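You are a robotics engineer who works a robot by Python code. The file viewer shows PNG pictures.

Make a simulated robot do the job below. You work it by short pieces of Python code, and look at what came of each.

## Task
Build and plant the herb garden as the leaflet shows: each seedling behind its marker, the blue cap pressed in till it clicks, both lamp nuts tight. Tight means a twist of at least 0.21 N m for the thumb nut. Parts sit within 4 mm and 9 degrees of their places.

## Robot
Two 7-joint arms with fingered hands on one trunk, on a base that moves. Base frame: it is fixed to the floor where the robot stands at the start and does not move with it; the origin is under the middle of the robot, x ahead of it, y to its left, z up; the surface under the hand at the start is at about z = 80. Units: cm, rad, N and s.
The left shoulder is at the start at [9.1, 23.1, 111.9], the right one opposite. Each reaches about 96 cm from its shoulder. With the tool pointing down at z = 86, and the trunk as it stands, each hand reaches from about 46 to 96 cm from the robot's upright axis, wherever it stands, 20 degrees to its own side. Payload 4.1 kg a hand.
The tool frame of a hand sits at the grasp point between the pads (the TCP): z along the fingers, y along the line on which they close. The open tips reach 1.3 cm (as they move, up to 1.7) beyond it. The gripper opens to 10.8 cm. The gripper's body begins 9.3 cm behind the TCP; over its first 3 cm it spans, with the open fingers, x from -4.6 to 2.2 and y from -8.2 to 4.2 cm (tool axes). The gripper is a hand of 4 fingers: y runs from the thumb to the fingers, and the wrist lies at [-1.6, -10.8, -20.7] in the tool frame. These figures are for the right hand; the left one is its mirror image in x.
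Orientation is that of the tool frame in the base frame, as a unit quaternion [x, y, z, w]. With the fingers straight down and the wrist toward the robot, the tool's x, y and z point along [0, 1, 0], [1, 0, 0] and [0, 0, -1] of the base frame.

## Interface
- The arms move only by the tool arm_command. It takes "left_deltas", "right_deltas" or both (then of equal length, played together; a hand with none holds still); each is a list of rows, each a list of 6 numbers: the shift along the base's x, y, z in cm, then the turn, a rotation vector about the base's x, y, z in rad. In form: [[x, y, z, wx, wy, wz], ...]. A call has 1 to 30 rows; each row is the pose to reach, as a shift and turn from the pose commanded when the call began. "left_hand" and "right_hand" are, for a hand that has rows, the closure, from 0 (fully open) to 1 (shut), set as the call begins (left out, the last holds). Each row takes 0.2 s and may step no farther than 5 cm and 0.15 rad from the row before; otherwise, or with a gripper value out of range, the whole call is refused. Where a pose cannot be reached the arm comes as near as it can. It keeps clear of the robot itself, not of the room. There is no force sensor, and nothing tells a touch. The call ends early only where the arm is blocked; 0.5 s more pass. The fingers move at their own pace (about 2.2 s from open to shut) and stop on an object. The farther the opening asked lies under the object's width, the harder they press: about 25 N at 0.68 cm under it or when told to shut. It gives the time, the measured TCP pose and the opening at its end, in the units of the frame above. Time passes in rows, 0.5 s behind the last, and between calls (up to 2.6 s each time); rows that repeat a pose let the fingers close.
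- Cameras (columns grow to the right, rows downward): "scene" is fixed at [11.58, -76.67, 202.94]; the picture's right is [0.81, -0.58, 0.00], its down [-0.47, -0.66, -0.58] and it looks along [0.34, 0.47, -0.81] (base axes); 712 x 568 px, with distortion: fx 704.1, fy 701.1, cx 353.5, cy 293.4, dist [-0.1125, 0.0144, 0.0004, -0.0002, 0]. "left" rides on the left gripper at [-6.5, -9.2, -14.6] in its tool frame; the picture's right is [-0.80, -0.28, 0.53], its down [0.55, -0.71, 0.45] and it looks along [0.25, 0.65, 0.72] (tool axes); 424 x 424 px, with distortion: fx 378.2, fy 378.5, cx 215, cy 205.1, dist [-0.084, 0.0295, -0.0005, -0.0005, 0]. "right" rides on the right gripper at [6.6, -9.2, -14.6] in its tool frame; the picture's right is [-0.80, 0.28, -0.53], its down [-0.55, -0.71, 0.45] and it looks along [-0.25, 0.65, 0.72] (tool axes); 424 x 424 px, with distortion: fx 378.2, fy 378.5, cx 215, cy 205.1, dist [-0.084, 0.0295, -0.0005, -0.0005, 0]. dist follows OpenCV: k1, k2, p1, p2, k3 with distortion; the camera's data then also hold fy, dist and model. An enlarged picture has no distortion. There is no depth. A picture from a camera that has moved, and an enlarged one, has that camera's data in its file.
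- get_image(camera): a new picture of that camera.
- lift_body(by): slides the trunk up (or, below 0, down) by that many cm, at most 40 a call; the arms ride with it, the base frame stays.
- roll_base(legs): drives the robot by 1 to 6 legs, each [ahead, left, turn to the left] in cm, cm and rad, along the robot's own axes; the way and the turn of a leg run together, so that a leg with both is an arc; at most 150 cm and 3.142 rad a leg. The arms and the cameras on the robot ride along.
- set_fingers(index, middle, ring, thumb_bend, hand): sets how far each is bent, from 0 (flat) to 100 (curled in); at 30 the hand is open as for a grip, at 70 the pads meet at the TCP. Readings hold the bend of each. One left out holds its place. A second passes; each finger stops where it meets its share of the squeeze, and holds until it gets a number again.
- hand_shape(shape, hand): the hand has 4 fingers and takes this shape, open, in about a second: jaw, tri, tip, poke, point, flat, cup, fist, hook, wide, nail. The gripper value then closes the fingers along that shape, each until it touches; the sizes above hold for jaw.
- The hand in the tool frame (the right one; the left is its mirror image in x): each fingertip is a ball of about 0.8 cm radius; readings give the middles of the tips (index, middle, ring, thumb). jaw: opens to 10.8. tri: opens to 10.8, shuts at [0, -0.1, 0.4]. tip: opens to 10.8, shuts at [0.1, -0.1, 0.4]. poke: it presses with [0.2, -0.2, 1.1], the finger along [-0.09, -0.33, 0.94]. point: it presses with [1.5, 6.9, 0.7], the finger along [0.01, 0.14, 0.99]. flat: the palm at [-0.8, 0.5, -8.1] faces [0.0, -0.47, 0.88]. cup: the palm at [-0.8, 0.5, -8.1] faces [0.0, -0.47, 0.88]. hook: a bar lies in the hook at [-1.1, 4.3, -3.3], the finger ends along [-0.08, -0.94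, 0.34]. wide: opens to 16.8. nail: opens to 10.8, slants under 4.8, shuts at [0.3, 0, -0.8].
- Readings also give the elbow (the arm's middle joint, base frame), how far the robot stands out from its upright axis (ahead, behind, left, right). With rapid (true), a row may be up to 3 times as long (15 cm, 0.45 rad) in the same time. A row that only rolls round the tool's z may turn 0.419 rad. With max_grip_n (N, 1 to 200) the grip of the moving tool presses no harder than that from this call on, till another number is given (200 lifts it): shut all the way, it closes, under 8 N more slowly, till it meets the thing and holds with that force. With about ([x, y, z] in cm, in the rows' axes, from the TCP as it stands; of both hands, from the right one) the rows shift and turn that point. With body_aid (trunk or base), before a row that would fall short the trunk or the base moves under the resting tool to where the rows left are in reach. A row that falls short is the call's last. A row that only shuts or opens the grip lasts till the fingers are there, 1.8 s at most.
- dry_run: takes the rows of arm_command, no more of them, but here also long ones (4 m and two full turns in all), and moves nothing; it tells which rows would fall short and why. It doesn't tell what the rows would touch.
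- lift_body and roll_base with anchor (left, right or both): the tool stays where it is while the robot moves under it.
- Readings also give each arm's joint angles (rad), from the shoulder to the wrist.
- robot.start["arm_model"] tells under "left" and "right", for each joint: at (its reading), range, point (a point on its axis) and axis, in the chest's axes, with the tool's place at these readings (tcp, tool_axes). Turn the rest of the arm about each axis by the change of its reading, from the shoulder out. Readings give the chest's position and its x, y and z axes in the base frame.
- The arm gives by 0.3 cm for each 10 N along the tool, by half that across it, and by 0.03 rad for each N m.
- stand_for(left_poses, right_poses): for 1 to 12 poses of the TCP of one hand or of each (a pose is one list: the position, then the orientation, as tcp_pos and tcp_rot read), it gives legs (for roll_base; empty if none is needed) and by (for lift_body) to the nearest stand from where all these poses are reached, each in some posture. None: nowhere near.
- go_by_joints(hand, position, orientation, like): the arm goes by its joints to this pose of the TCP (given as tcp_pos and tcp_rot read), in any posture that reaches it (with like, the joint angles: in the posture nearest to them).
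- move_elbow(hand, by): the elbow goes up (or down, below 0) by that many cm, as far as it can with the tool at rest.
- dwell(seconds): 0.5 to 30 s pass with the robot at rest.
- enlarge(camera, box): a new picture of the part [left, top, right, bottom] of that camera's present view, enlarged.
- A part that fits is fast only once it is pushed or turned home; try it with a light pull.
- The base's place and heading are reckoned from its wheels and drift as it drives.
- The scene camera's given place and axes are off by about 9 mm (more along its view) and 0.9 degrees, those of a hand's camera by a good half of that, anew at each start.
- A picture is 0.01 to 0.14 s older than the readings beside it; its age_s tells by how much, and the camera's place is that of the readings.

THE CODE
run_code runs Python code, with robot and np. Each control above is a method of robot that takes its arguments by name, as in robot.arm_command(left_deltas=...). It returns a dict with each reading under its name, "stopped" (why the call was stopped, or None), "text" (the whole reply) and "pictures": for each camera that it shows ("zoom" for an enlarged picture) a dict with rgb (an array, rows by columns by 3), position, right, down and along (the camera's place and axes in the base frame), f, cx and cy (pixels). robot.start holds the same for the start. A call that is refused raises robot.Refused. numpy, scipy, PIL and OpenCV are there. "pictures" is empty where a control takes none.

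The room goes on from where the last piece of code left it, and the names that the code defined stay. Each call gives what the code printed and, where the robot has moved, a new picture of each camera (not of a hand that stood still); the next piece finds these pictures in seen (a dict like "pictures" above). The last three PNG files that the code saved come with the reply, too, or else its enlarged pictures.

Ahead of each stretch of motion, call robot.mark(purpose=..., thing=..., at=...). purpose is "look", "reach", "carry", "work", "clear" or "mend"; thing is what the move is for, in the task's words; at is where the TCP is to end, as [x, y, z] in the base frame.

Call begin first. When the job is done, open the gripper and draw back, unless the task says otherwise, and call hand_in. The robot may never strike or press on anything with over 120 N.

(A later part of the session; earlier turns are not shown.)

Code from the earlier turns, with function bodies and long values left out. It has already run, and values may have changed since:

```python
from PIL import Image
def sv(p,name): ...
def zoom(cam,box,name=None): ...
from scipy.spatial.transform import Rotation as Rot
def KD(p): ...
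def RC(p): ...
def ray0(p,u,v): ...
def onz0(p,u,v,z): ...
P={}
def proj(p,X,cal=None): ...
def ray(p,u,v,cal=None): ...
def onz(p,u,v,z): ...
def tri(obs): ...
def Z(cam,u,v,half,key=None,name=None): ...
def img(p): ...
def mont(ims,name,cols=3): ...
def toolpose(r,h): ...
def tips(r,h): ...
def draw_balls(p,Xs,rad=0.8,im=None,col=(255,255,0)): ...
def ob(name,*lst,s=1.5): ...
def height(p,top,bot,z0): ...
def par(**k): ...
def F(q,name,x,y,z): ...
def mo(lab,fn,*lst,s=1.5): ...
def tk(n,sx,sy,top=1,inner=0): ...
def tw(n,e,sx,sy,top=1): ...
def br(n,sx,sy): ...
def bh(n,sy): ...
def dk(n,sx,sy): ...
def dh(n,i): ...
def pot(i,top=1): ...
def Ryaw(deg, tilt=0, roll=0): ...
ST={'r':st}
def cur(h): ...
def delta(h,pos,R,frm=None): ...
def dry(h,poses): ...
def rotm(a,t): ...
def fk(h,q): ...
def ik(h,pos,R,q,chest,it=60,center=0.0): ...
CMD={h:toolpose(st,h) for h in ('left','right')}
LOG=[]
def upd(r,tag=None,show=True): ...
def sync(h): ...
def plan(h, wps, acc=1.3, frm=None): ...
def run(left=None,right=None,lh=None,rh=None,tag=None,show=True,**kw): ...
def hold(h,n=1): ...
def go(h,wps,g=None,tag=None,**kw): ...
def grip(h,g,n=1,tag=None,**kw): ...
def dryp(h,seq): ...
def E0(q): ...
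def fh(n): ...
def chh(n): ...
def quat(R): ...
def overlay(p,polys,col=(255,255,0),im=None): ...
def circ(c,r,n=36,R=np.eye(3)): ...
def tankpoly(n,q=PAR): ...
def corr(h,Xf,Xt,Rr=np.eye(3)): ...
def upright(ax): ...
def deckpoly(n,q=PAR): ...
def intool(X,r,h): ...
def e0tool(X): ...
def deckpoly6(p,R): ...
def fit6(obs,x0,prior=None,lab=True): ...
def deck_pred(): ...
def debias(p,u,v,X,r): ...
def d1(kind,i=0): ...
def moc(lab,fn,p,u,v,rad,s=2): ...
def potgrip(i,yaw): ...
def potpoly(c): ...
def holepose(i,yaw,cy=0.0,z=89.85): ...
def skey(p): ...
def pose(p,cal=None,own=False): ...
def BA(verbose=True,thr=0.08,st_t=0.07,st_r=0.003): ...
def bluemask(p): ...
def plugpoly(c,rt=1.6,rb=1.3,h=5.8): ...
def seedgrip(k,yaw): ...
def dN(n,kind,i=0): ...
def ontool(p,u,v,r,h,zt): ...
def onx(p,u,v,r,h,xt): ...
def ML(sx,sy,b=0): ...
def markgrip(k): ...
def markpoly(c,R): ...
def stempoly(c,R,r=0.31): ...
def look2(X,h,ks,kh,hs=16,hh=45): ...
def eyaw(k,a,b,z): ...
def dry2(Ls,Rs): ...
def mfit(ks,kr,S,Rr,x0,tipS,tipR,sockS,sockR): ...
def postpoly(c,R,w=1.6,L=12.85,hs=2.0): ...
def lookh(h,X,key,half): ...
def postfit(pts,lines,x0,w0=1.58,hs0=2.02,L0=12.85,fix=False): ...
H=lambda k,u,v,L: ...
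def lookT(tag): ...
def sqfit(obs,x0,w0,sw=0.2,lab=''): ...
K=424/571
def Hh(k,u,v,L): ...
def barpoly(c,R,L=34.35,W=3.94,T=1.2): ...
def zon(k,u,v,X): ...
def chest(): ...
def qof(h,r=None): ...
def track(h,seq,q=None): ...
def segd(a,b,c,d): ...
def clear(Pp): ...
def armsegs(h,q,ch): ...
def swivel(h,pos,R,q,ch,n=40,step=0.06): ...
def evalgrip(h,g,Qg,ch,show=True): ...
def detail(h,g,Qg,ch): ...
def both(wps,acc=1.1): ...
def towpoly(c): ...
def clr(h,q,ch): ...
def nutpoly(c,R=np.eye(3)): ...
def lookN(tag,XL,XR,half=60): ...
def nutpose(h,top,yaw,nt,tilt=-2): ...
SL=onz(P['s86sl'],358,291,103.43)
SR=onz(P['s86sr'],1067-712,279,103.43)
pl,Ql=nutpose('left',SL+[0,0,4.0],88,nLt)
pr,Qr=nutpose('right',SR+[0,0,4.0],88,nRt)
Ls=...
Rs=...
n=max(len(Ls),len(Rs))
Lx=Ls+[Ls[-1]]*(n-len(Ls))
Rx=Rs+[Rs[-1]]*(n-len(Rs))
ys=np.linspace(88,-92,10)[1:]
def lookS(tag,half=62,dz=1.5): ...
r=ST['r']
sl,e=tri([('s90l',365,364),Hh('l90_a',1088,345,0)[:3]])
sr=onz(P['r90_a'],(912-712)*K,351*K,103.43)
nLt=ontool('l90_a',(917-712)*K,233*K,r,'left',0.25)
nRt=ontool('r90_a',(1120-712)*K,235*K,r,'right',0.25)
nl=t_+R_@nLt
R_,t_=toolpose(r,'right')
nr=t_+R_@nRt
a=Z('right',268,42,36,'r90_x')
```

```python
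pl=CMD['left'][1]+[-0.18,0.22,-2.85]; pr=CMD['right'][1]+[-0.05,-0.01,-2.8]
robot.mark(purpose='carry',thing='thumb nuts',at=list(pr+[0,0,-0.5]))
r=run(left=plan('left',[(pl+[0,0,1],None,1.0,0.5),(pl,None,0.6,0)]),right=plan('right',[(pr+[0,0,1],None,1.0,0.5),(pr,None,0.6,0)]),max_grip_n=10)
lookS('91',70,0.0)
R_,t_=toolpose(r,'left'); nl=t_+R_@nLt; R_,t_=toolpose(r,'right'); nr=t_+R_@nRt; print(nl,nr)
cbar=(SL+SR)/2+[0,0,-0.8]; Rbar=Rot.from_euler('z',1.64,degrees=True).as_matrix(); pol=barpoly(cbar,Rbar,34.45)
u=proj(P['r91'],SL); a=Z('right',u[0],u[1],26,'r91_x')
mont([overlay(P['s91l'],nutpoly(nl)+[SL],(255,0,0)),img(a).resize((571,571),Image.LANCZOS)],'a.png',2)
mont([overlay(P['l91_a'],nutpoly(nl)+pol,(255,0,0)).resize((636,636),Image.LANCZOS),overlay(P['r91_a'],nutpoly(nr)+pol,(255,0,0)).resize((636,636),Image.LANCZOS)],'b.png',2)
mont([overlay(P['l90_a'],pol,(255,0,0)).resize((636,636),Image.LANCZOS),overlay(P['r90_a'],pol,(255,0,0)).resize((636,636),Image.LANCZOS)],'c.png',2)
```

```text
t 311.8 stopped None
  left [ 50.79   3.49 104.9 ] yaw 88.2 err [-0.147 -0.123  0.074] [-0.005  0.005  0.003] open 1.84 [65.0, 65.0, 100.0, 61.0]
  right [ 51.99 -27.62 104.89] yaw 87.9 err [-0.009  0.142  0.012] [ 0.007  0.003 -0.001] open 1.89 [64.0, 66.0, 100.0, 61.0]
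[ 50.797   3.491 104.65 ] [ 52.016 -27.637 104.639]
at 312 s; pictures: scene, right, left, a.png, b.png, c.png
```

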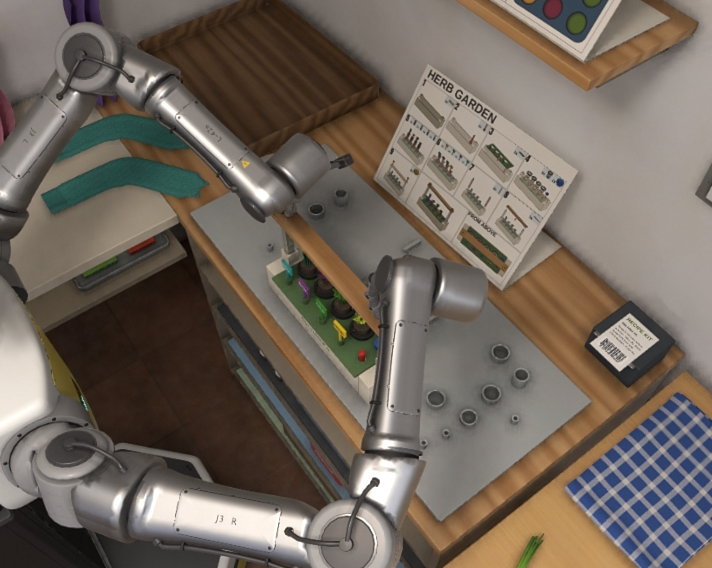

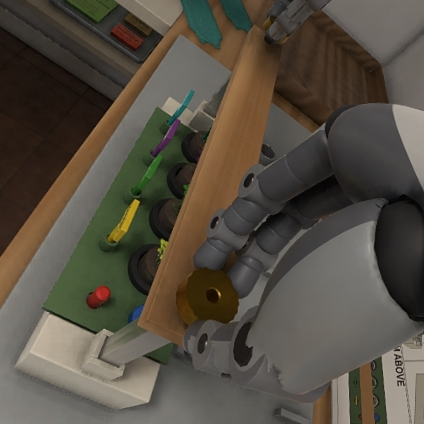

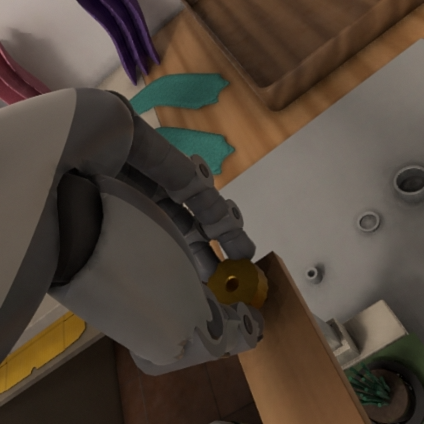

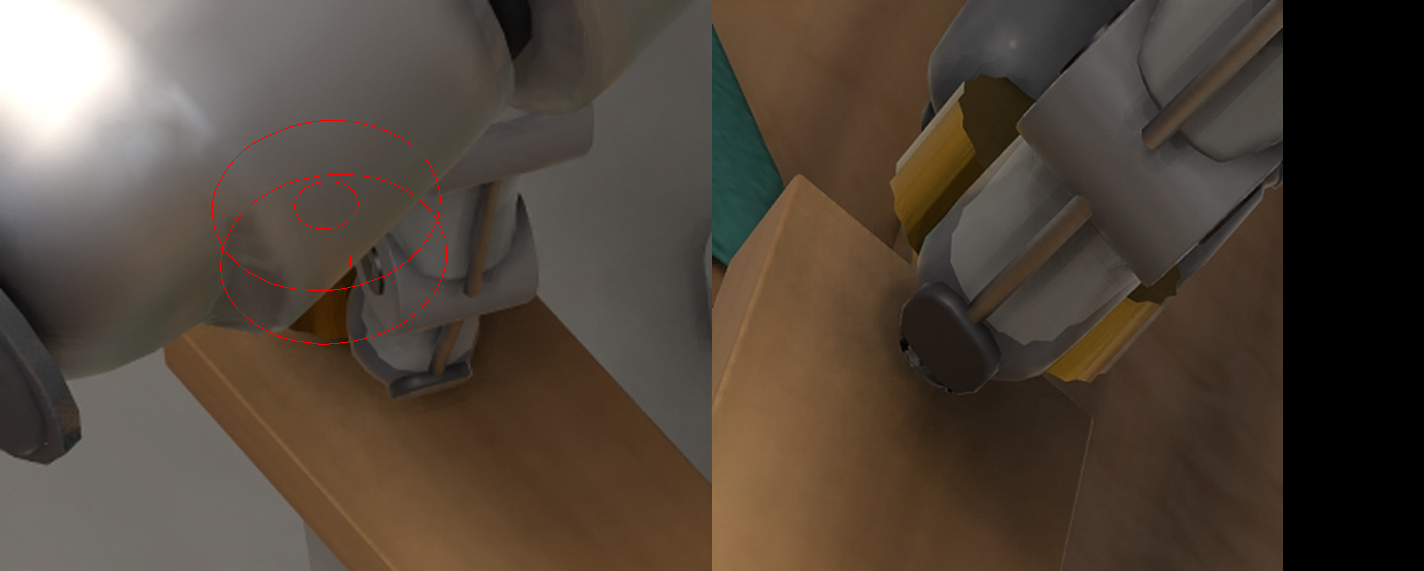

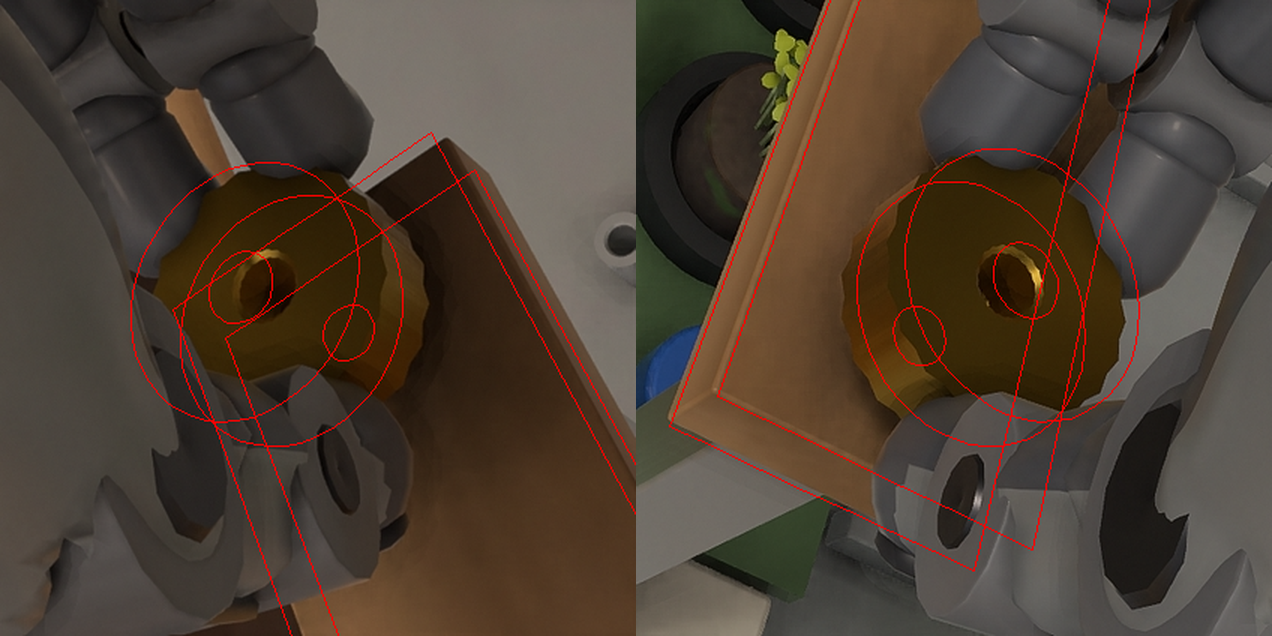

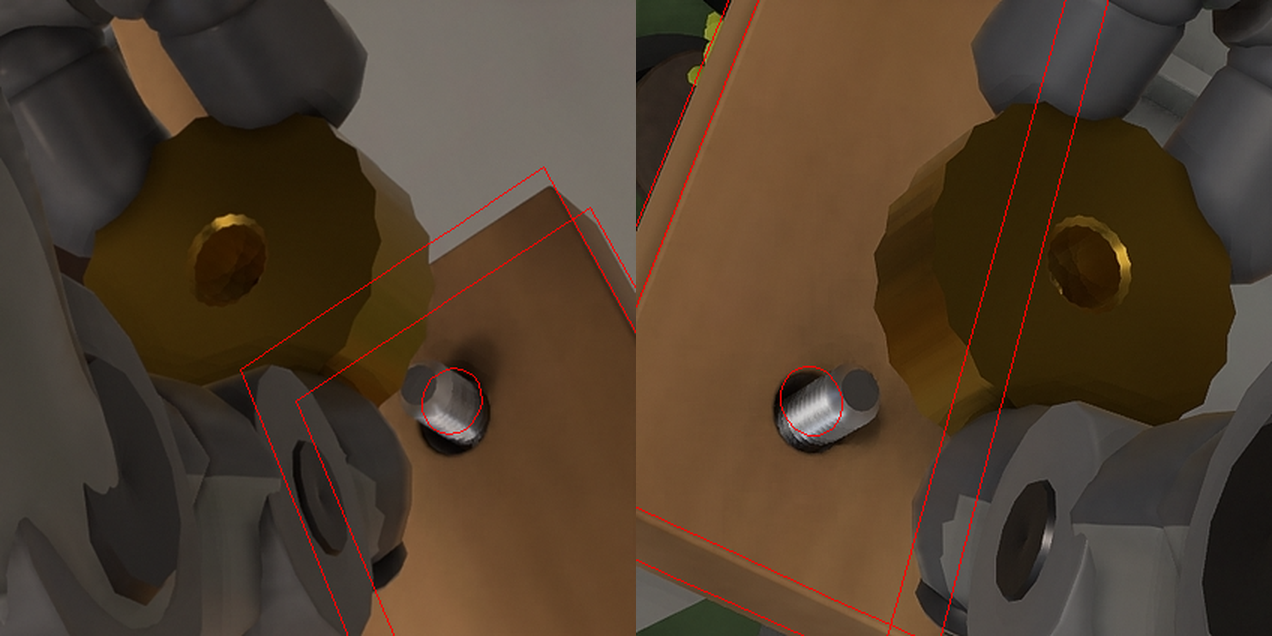

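```python
for h in ('left','right'):
    hs=[]
    for k,rr in zip(('87','88','89','90','91'),LOG[-5:]):
        Rc,C=pose(P[h[0]+k+'_a']); hs.append(intool(C,rr,h))
    print(h,np.round(hs,2).tolist())
    globals()['CM'+h[0]]=np.mean(hs,axis=0)
def nutat(k,u,v,h,zt=0.25):
    Rc,C=pose(P[k]); R=CMD[h][0]; Cc,d=ray(P[k],u,v); n=R[:,2]; return C+d*((zt-globals()['CM'+h[0]][2])/(d@n))
ZB=102.63
cl90=onz(P['l90_a'],551/1.5,186/1.5,ZB); dl=onz(P['l90_a'],419/1.5,384/1.5,103.43)-cl90
cl91=onz(P['l91_a'],448/1.5,138/1.5,ZB); nl=nutat('l91_a',265/1.5,286/1.5,'left'); print('left stud',cl91+dl,'nut',nl,cl91+dl-nl)
print('prev', onz(P['l90_a'],419/1.5,384/1.5,103.43)-nutat('l90_a',229/1.5,260/1.5,'left'))
cr90=onz(P['r90'],125.5,344,ZB); sr90=onz(P['r90_a'],(858-636)/1.5,389/1.5,103.43)
cr91=onz(P['r91_a'],(712-636)/1.5,392/1.5,ZB); nr=nutat('r91_a',(1011-636)/1.5,281/1.5,'right')
print('right corner',cr90,cr91,'stud-corner',sr90-cr90, 'model',Rbar@[1.97,1.62,0.8]); print(cr91+Rbar@[1.97,1.62,0.8]-nr,nr)
print('prev', sr90-nutat('r90_a',(1090-636)/1.5,262/1.5,'right'))
overlay(P['r90_a'],[cr90],(255,0,0)).save('a.png'); print(proj(P['r90_a'],cr91))
```

```text
left [[-6.02, -8.8, -14.49], [-6.0, -8.87, -14.57], [-5.96, -8.8, -14.7], [-5.94, -8.81, -14.54], [-6.28, -8.91, -14.62]]
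right [[6.53, -8.3, -14.24], [6.61, -8.32, -14.13], [6.64, -8.3, -14.07], [6.53, -8.37, -14.14], [6.57, -8.39, -13.94]]
left stud [ 51.215   3.468 103.43 ] nut [ 51.083   3.311 104.698] [ 0.132  0.157 -1.268]
prev [-0.176  0.238 -3.99 ]
right corner [ 50.389 -29.863 102.63 ] [ 49.933 -29.347 102.63 ] stud-corner [1.643 2.125 0.8  ] model [1.923 1.676 0.8  ]
[-0.092 -0.058 -1.007] [ 51.948 -27.613 104.437]
prev [-0.063  0.001 -3.945]
[-48.982 314.281]
at 312 s; pictures: a.png
```

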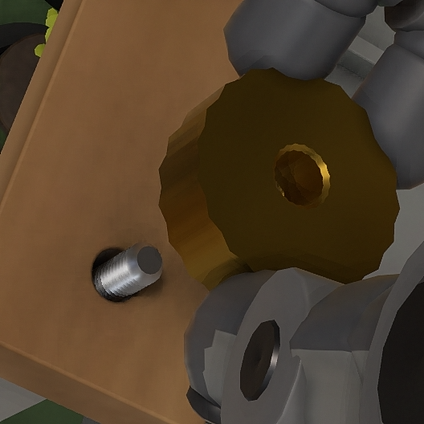

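```python
a=overlay(P['r91_x'],nutpoly(np.r_[SL[:2],104.65])+pol,(255,0,0)).resize((636,636),Image.LANCZOS)
b=overlay(P['s91l'],nutpoly(np.r_[SL[:2],104.65])+pol,(255,0,0))
mont([a,b],'a.png',2)
```

```text
at 312 s; pictures: a.png
```

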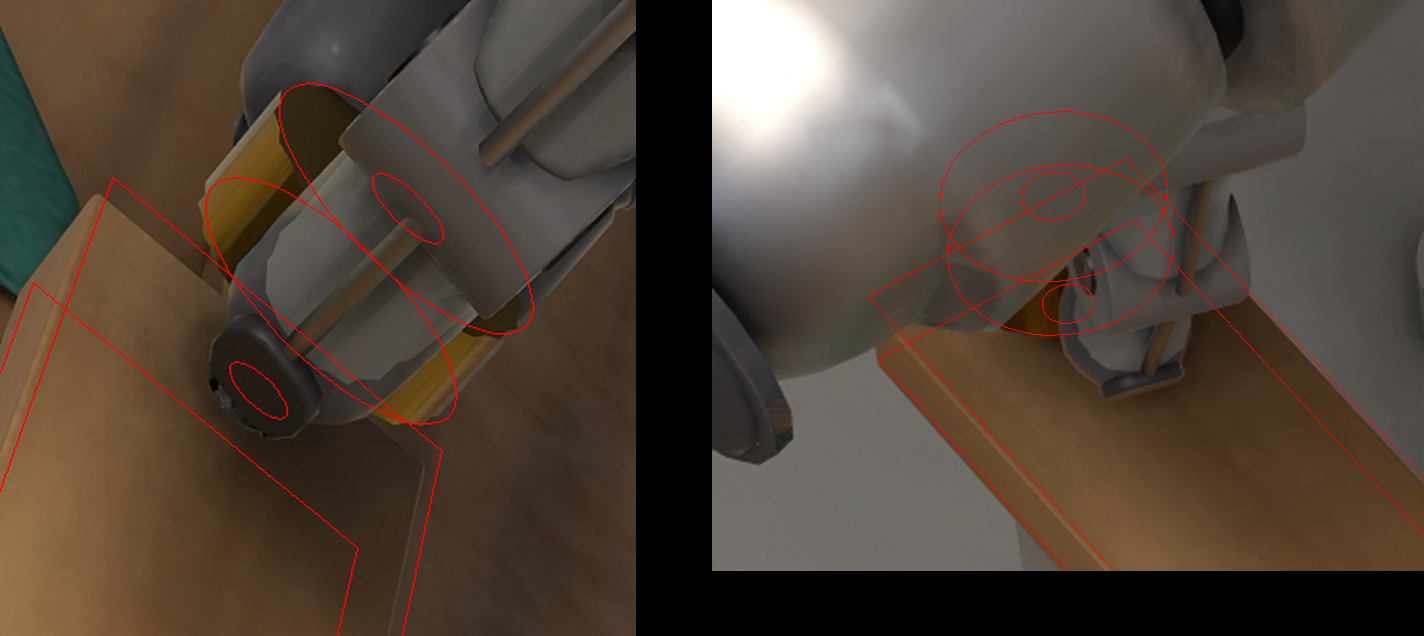

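```python
pl=CMD['left'][1]+[0.07,0.13,-0.05]; pr=CMD['right'][1]+[-0.03,0.0,-0.05]
robot.mark(purpose='carry',thing='thumb nuts',at=list(pr+[0,0,-0.55]))
Ql=CMD['left'][0]; Qr=CMD['right'][0]
r=run(left=[(pl+[0,0,-d],Ql) for d in (0,0.2,0.4,0.6)],right=[(pr+[0,0,-d],Qr) for d in (0,0.2,0.4,0.55)],max_grip_n=10)
for h in ('left','right'): print(np.round(r[h+'_fingertips'],2).tolist())
def lookU(tag):
    ims=[]
    for h,u,v in (('left',232,284),('right',212,296)):
        ims.append(img(Z(h,u,v,62,h[0]+tag+'_a')).resize((636,636),Image.LANCZOS))
    mont(ims,'a.png',2)
lookU('92')
p_=dict(robot.get_image(camera='right')['pictures']['right']); p_['cam']='right'; P['r92']=p_
u=proj(p_,SL); a=Z('right',u[0],u[1],26,'r92_x'); overlay(a,nutpoly(np.r_[SL[:2],104.1])+pol,(255,0,0)).resize((636,636),Image.LANCZOS).save('b.png')
```

```text
t 313.1 stopped None
  left [ 50.84   3.66 104.47] yaw 88.3 err [-0.167 -0.083  0.294] [-0.005  0.001  0.005] open 1.87 [65.0, 65.0, 100.0, 61.0]
  right [ 51.87 -27.81 104.6 ] yaw 87.7 err [-0.099 -0.048  0.322] [ 0.007  0.001 -0.005] open 2.05 [65.0, 67.0, 100.0, 61.0]
[[-0.99, 1.39, 0.45], [1.01, 1.31, 0.42], [2.71, -0.4, -7.08], [0.07, -2.21, 0.34]]
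[[0.89, 1.49, 0.31], [-0.95, 1.21, 0.39], [-2.68, -0.36, -7.12], [-0.15, -2.16, 0.3]]
at 313 s; pictures: scene, left, a.png, b.png
```

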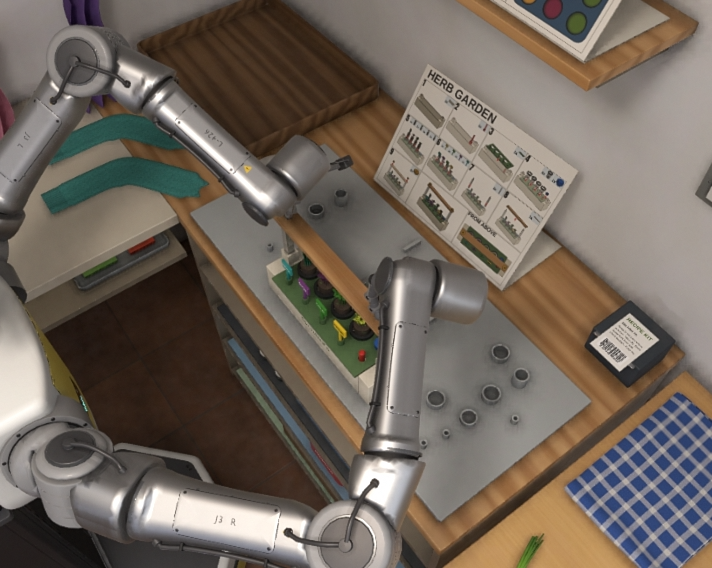

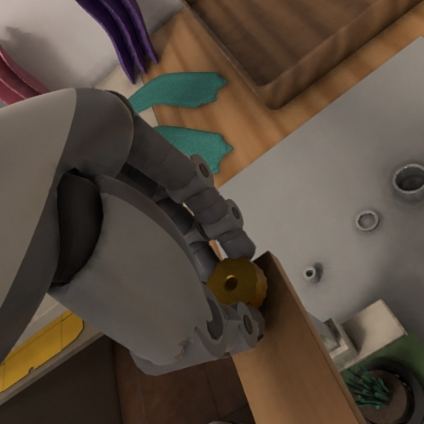

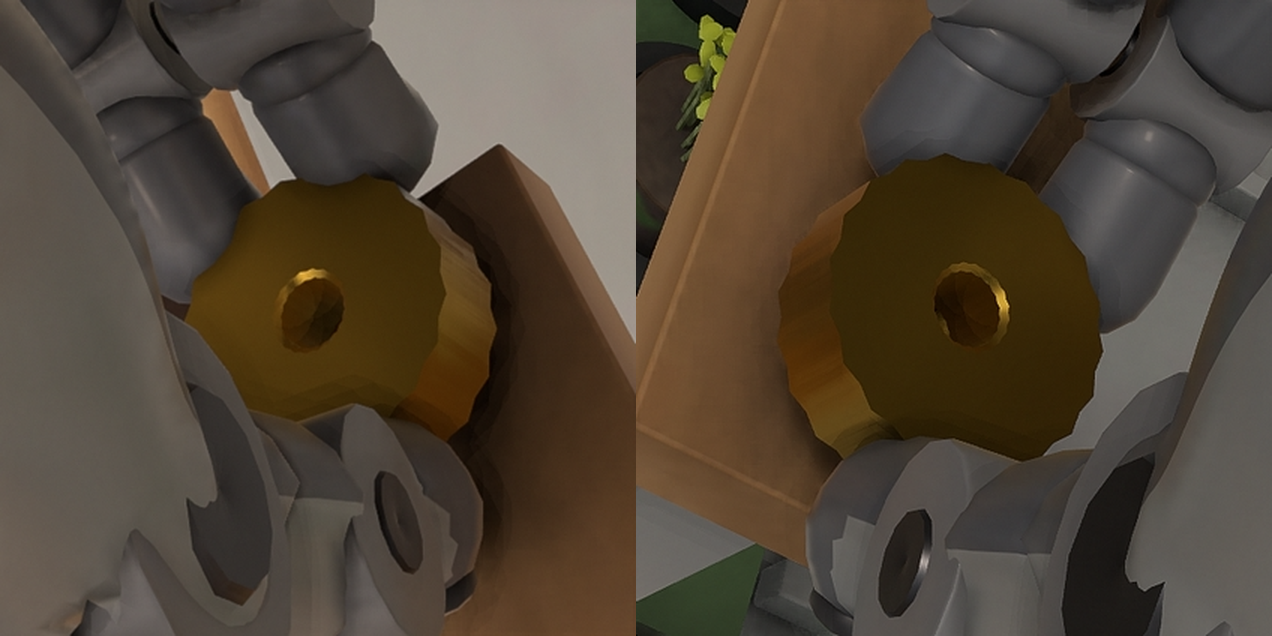

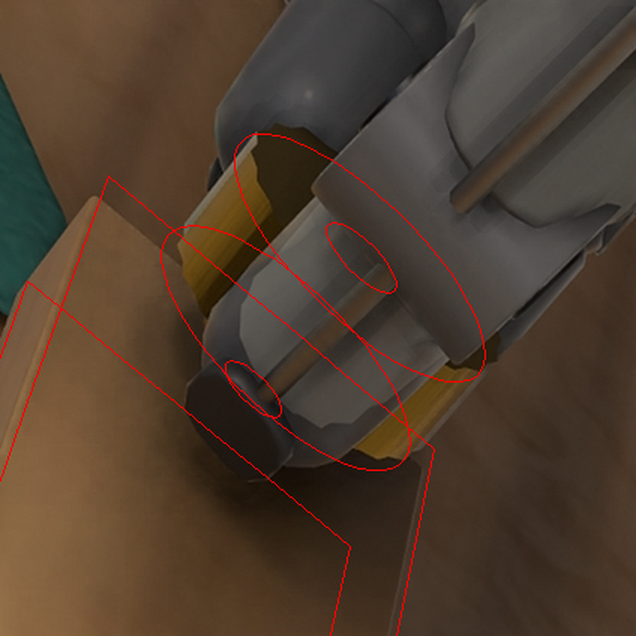

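```python
NT={'left':np.array([0.05,0.05,0.25]),'right':np.array([0.05,0.03,0.25])}
def yawof(h): R=CMD[h][0]; return np.degrees(np.arctan2(R[1,1],R[0,1]))
def stroke(h,y1,c1=None,dz=0,tilt=-2,step=8.2,ease=True):
    y0=yawof(h); R0_,p0=CMD[h]; c0=p0+R0_@NT[h]; c1=c0.copy() if c1 is None else np.r_[c1[:2],c0[2]]; c1=c1+[0,0,dz]
    n=int(np.ceil(abs(y1-y0)/step))+(1 if ease else 0)
    w=np.ones(n)
    if ease and n>2: w[0]=w[-1]=0.5
    t=np.cumsum(w)/w.sum()
    return [nutpose(h,c0+s*(c1-c0),y0+s*(y1-y0),NT[h],tilt) for s in t]
print(yawof('left'),yawof('right'))
Ls=stroke('left',-2,SL); Rs=stroke('right',-2,SR)
robot.mark(purpose='work',thing='thumb nuts',at=list(Rs[-1][0]))
r=run(left=Ls,right=Rs,max_grip_n=10)
for h in ('left','right'): print(np.round(r[h+'_fingertips'],2).tolist())
def lookV(tag):
    lookU(tag); ps=dict(robot.get_image(camera='scene')['pictures']['scene']); ps['cam']='scene'; P['s'+tag]=ps; ims=[]
    for h,X in (('l',SL),('r',SR)):
        u=proj(ps,X); a=Z('scene',u[0],u[1],14,'s'+tag+h); ims.append(overlay(a,nutpoly(X+[0,0,1.0]),(255,0,0)))
    mont(ims,'b.png',2)
lookV('93')
```

```text
88.0 88.0
t 316.1 stopped None
  left [ 51.     3.42 104.43] yaw -1.9 err [ 0.03  -0.038  0.254] [ 0.003 -0.005  0.001] open 1.75 [65.0, 65.0, 100.0, 61.0]
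  right [ 51.87 -27.73 104.21] yaw -2.1 err [-0.012 -0.    -0.068] [-0.002 -0.002 -0.002] open 1.97 [64.0, 67.0, 100.0, 60.0]
[[-0.99, 1.39, 0.45], [1.01, 1.31, 0.42], [2.71, -0.4, -7.08], [0.09, -2.08, 0.35]]
[[1.0, 1.58, 0.35], [-0.95, 1.21, 0.39], [-2.68, -0.36, -7.12], [-0.15, -2.16, 0.3]]
at 316 s; pictures: scene, right, left, a.png, b.png
```

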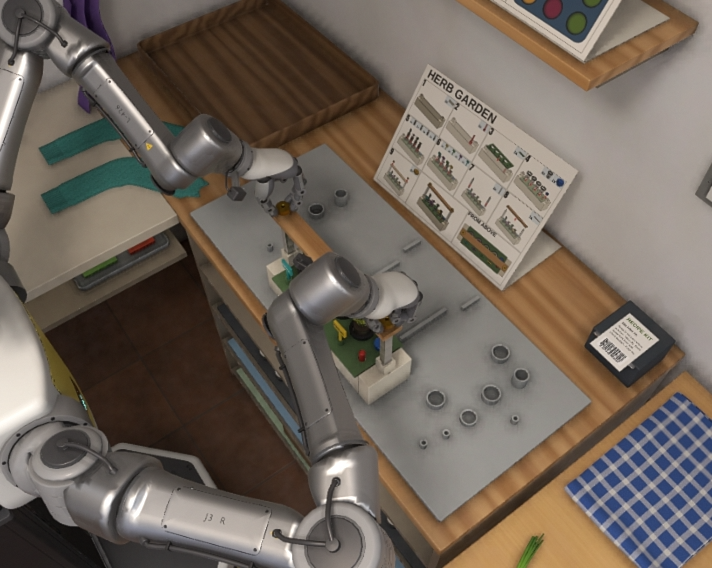

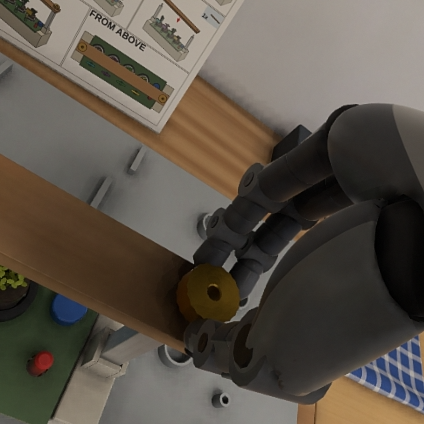

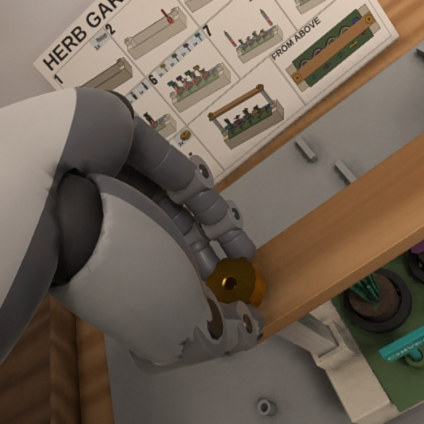

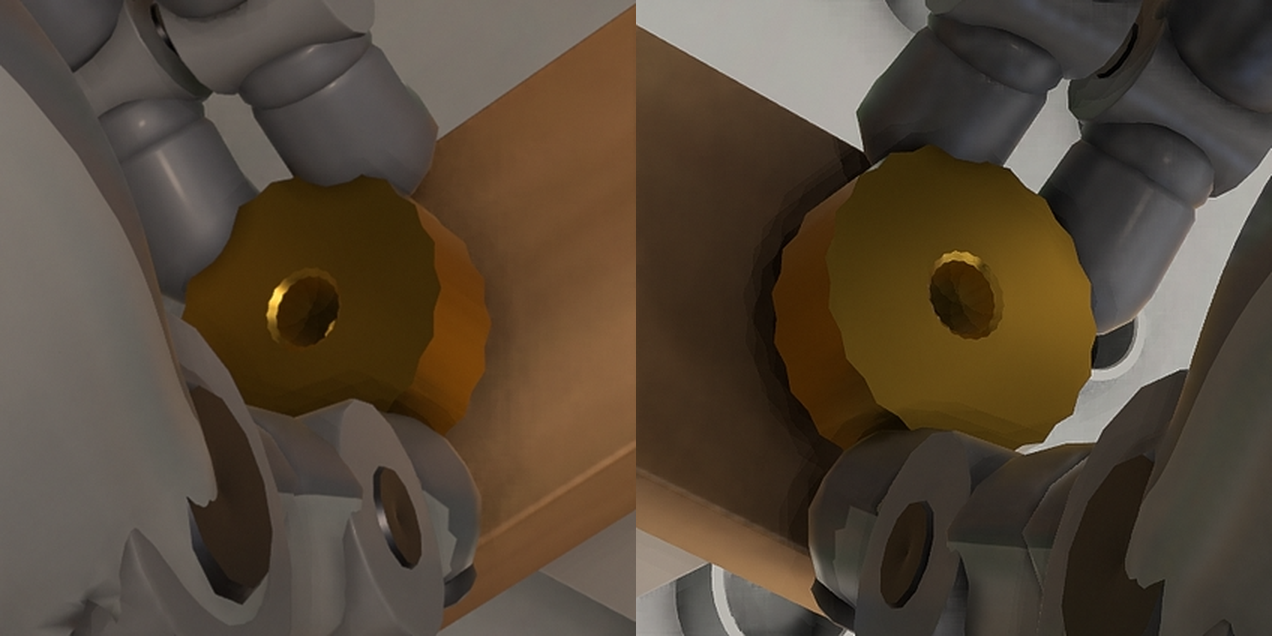

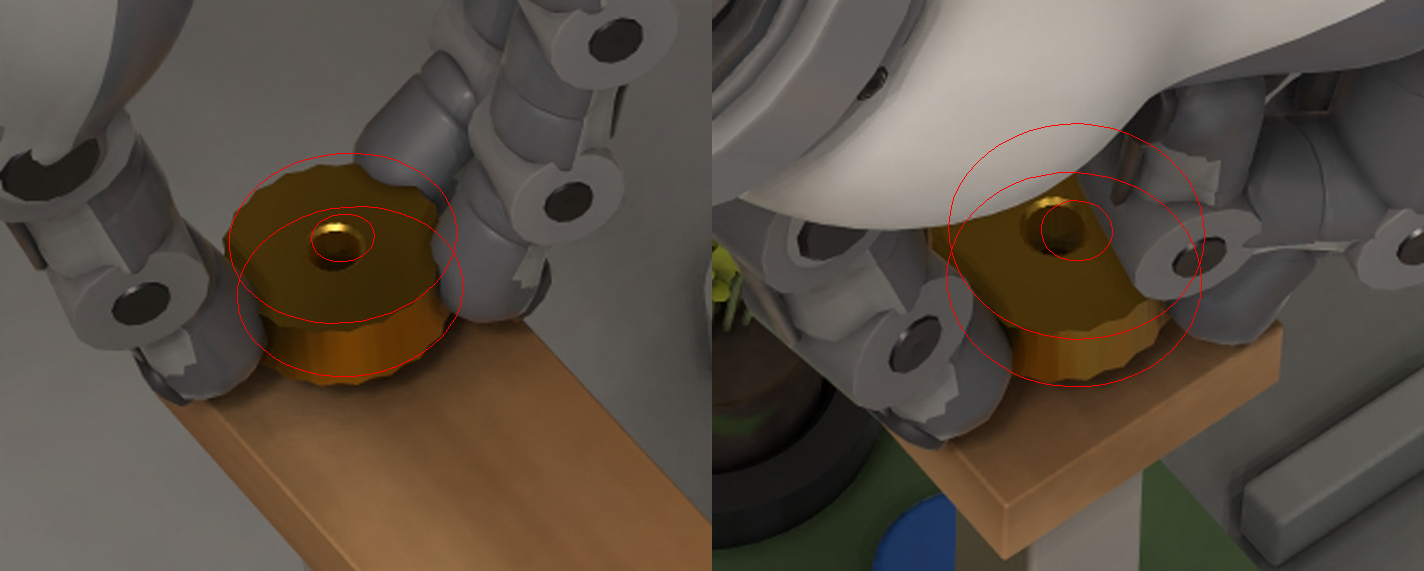

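```python
nl,e=tri([('s93l',338,247),('l93_a',303/1.5,308/1.5)]); print('L',nl,e,nl-SL)
nr,e=tri([('s93r',1053-712,226),('r93_a',(967-636)/1.5,295/1.5)]); print('R',nr,e,nr-SR)
c0=onz(P['s86sr'],1007-712,511,ZB); c1=onz(P['s93r'],1003-712,502,ZB); print('bar corner then/now',c0,c1)
c0=onz(P['s86sr'],1284-712,335,ZB); c1=onz(P['s93r'],1282-712,325,ZB); print('bar corner then/now',c0,c1)
print(intool(nl,ST['r'],'left'),intool(nr,ST['r'],'right'))
u=proj(P['s93'],SR+[0,0,0.5]); a=Z('scene',u[0],u[1],8,'s93rr'); u=proj(P['s93'],SL+[0,0,0.5]); b=Z('scene',u[0],u[1],8,'s93ll'); mont([b,a],'a.png',2)
```

```text
L [ 50.829   3.3   104.524] [0.034, 0.034] [-0.201 -0.205  1.094]
R [ 51.691 -27.522 104.503] [0.022, 0.022] [-0.231  0.159  1.073]
bar corner then/now [ 49.874 -29.37  102.63 ] [ 49.842 -29.204 102.63 ]
bar corner then/now [ 53.802 -29.3   102.63 ] [ 53.799 -29.134 102.63 ]
[-0.125 -0.163 -0.101] [ 0.2   -0.175 -0.3  ]
at 316 s; pictures: a.png
```

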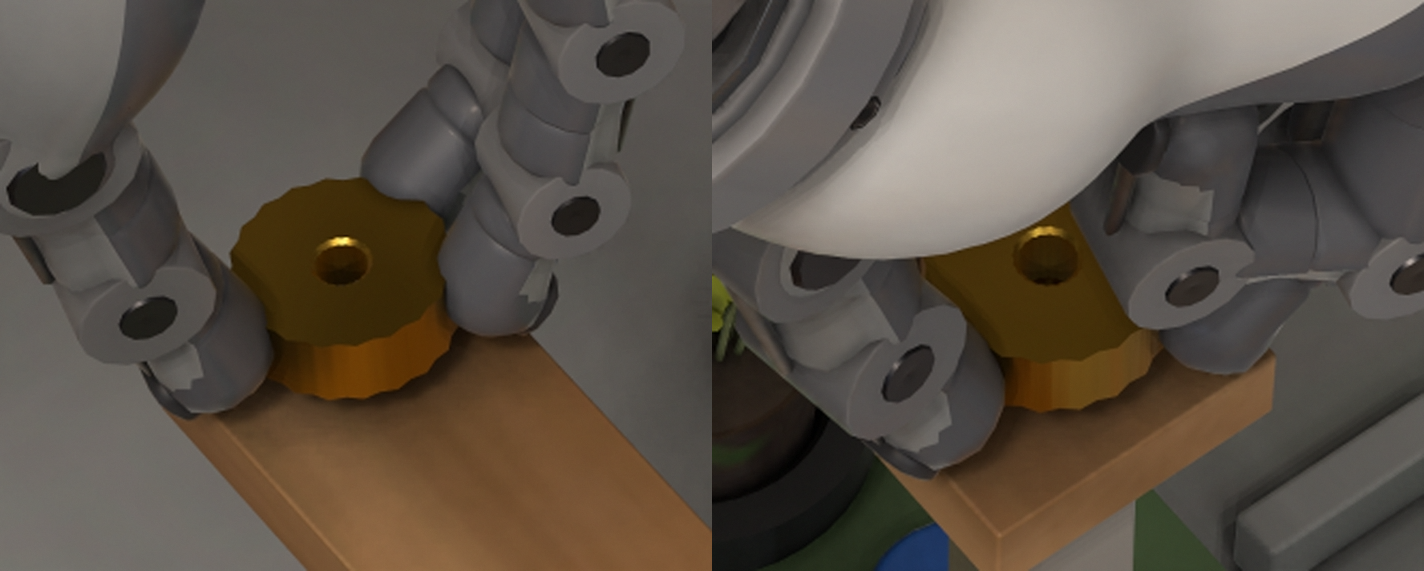

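```python
Ls=stroke('left',-92,SL,dz=-0.03); Rs=stroke('right',-92,SR+[0.03,0.0,0],dz=-0.15)
if dry2(Ls,Rs):
    robot.mark(purpose='work',thing='thumb nuts',at=list(Rs[-1][0]))
    r=run(left=Ls,right=Rs,max_grip_n=10)
    for h in ('left','right'): print(np.round(r[h+'_fingertips'],2).tolist())
    lookV('94')
    p_=dict(robot.get_image(camera='left')['pictures']['left']); p_['cam']='left'; P['l94']=p_
    u=proj(p_,SR); a=Z('left',u[0],u[1],26,'l94_x'); overlay(a,nutpoly(np.r_[SR[:2],104.2])+pol,(255,0,0)).resize((636,636),Image.LANCZOS).save('c.png')
```

```text
every row is in reach
t 319.0 stopped None
  left [ 50.86   3.61 104.43] yaw -91.7 err [-0.123  0.044  0.284] [-0.007 -0.004  0.005] open 1.84 [65.0, 65.0, 100.0, 60.0]
  right [ 51.93 -27.45 104.22] yaw -92.1 err [0.026 0.191 0.092] [-0.005  0.001 -0.001] open 1.87 [64.0, 67.0, 100.0, 61.0]
[[-0.99, 1.39, 0.45], [1.01, 1.31, 0.42], [2.71, -0.4, -7.08], [0.09, -2.08, 0.35]]
[[1.0, 1.58, 0.35], [-0.89, 1.21, 0.4], [-2.68, -0.36, -7.12], [-0.15, -2.16, 0.3]]
at 319 s; pictures: scene, right, left, a.png, b.png, c.png
```

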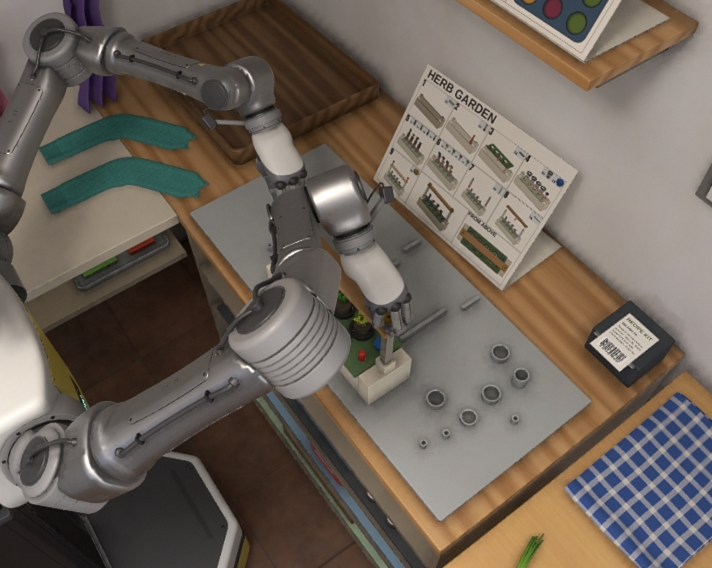

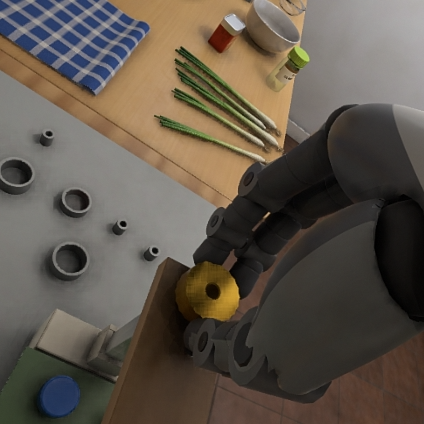

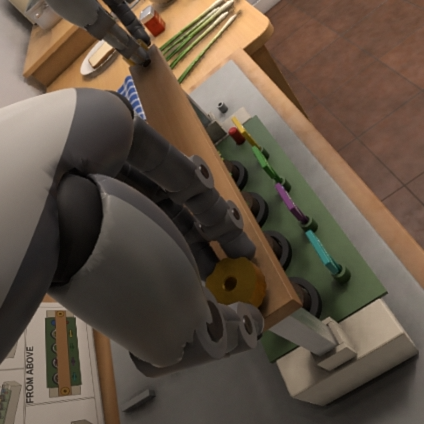

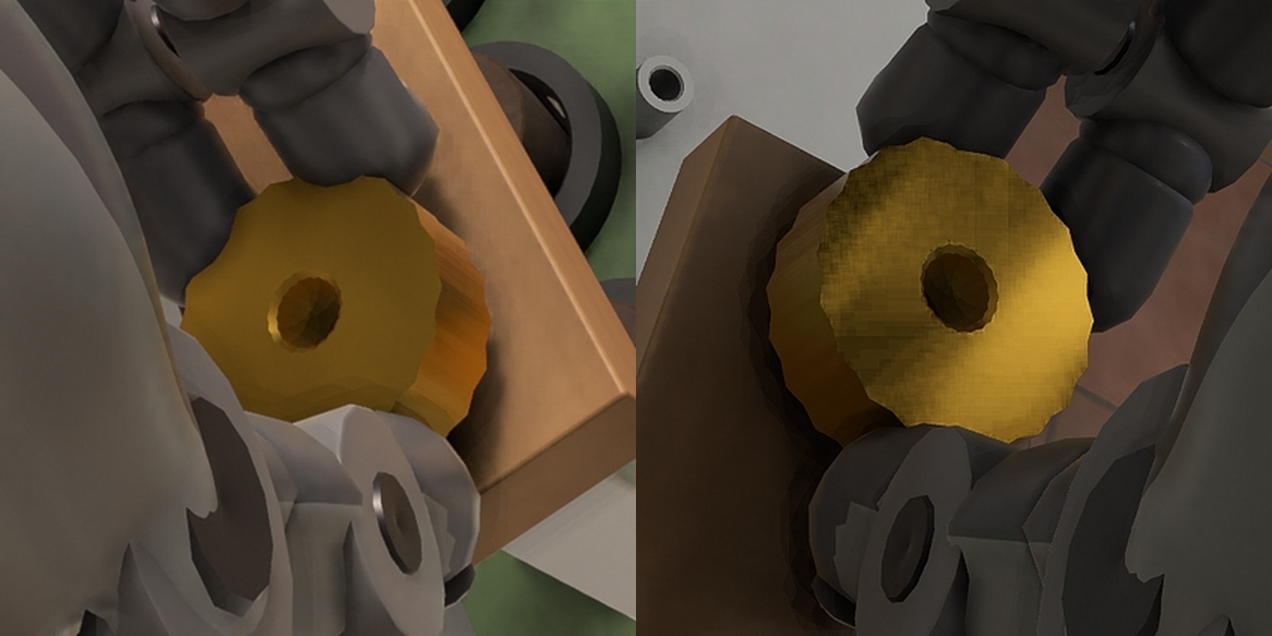

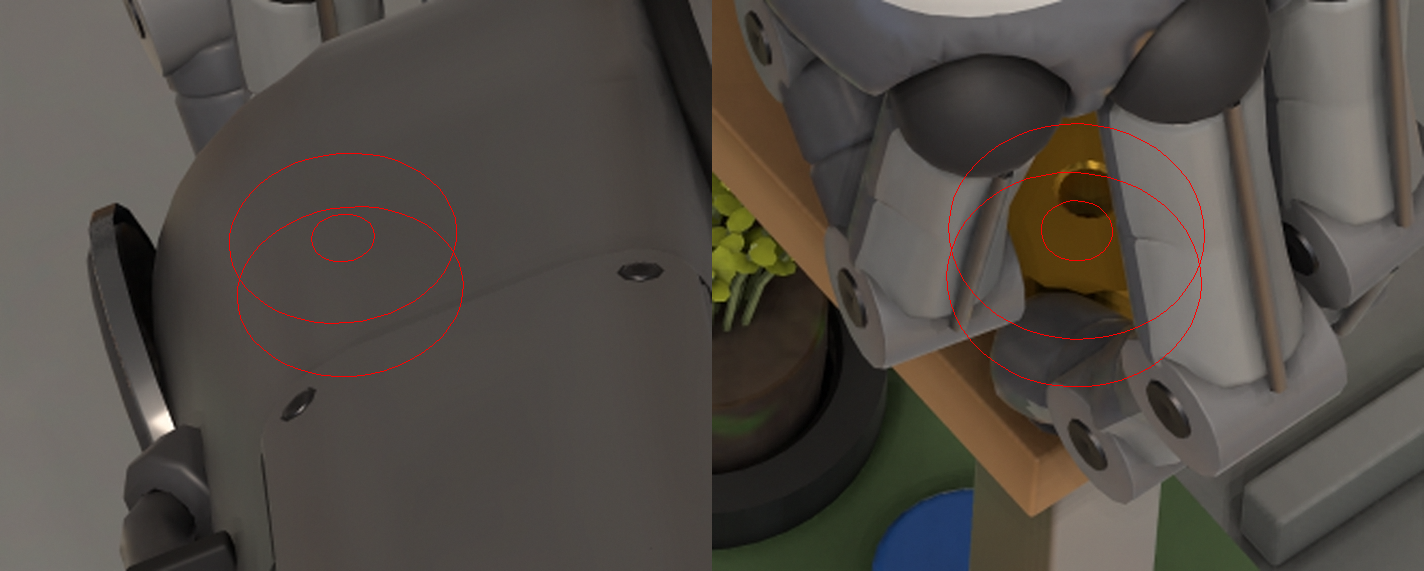

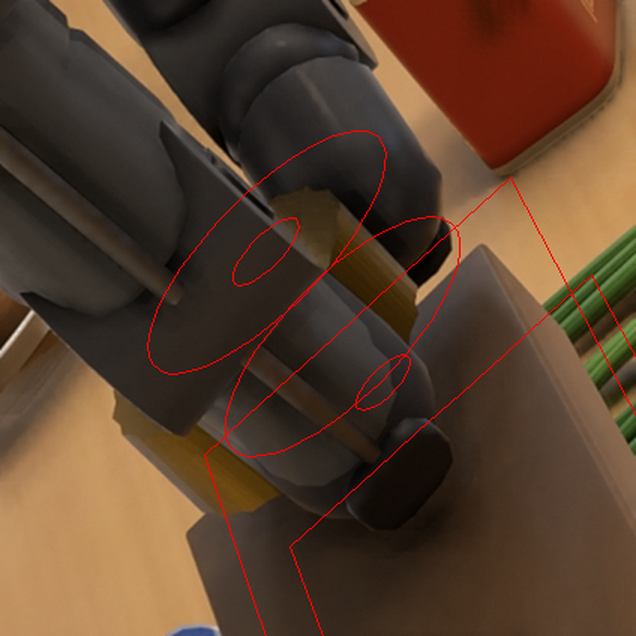

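```python
pl=CMD['left'][1]+[0,0,0.75]; pr=CMD['right'][1]+[0,0,0.6]
robot.mark(purpose='work',thing='thumb nuts',at=list(pr))
r=run(left=plan('left',[(pl,None,0.4,0)]),right=plan('right',[(pr,None,0.4,0)]),max_grip_n=10)
lookV('95')
p_=dict(robot.get_image(camera='left')['pictures']['left']); p_['cam']='left'; P['l95']=p_
u=proj(p_,SR); a=Z('left',u[0],u[1],26,'l95_x'); overlay(a,nutpoly(np.r_[SR[:2],104.9])+pol,(255,0,0)).resize((636,636),Image.LANCZOS).save('c.png')
```

```text
t 320.7 stopped None
  left [ 50.96   3.58 104.86] yaw -91.5 err [-0.023  0.014 -0.036] [-0.005 -0.002  0.009] open 1.86 [65.0, 65.0, 100.0, 60.0]
  right [ 51.85 -27.58 104.6 ] yaw -92.1 err [-0.054  0.061 -0.128] [-0.005  0.003 -0.001] open 1.83 [64.0, 67.0, 100.0, 61.0]
at 321 s; pictures: scene, right, left, a.png, b.png, c.png
```

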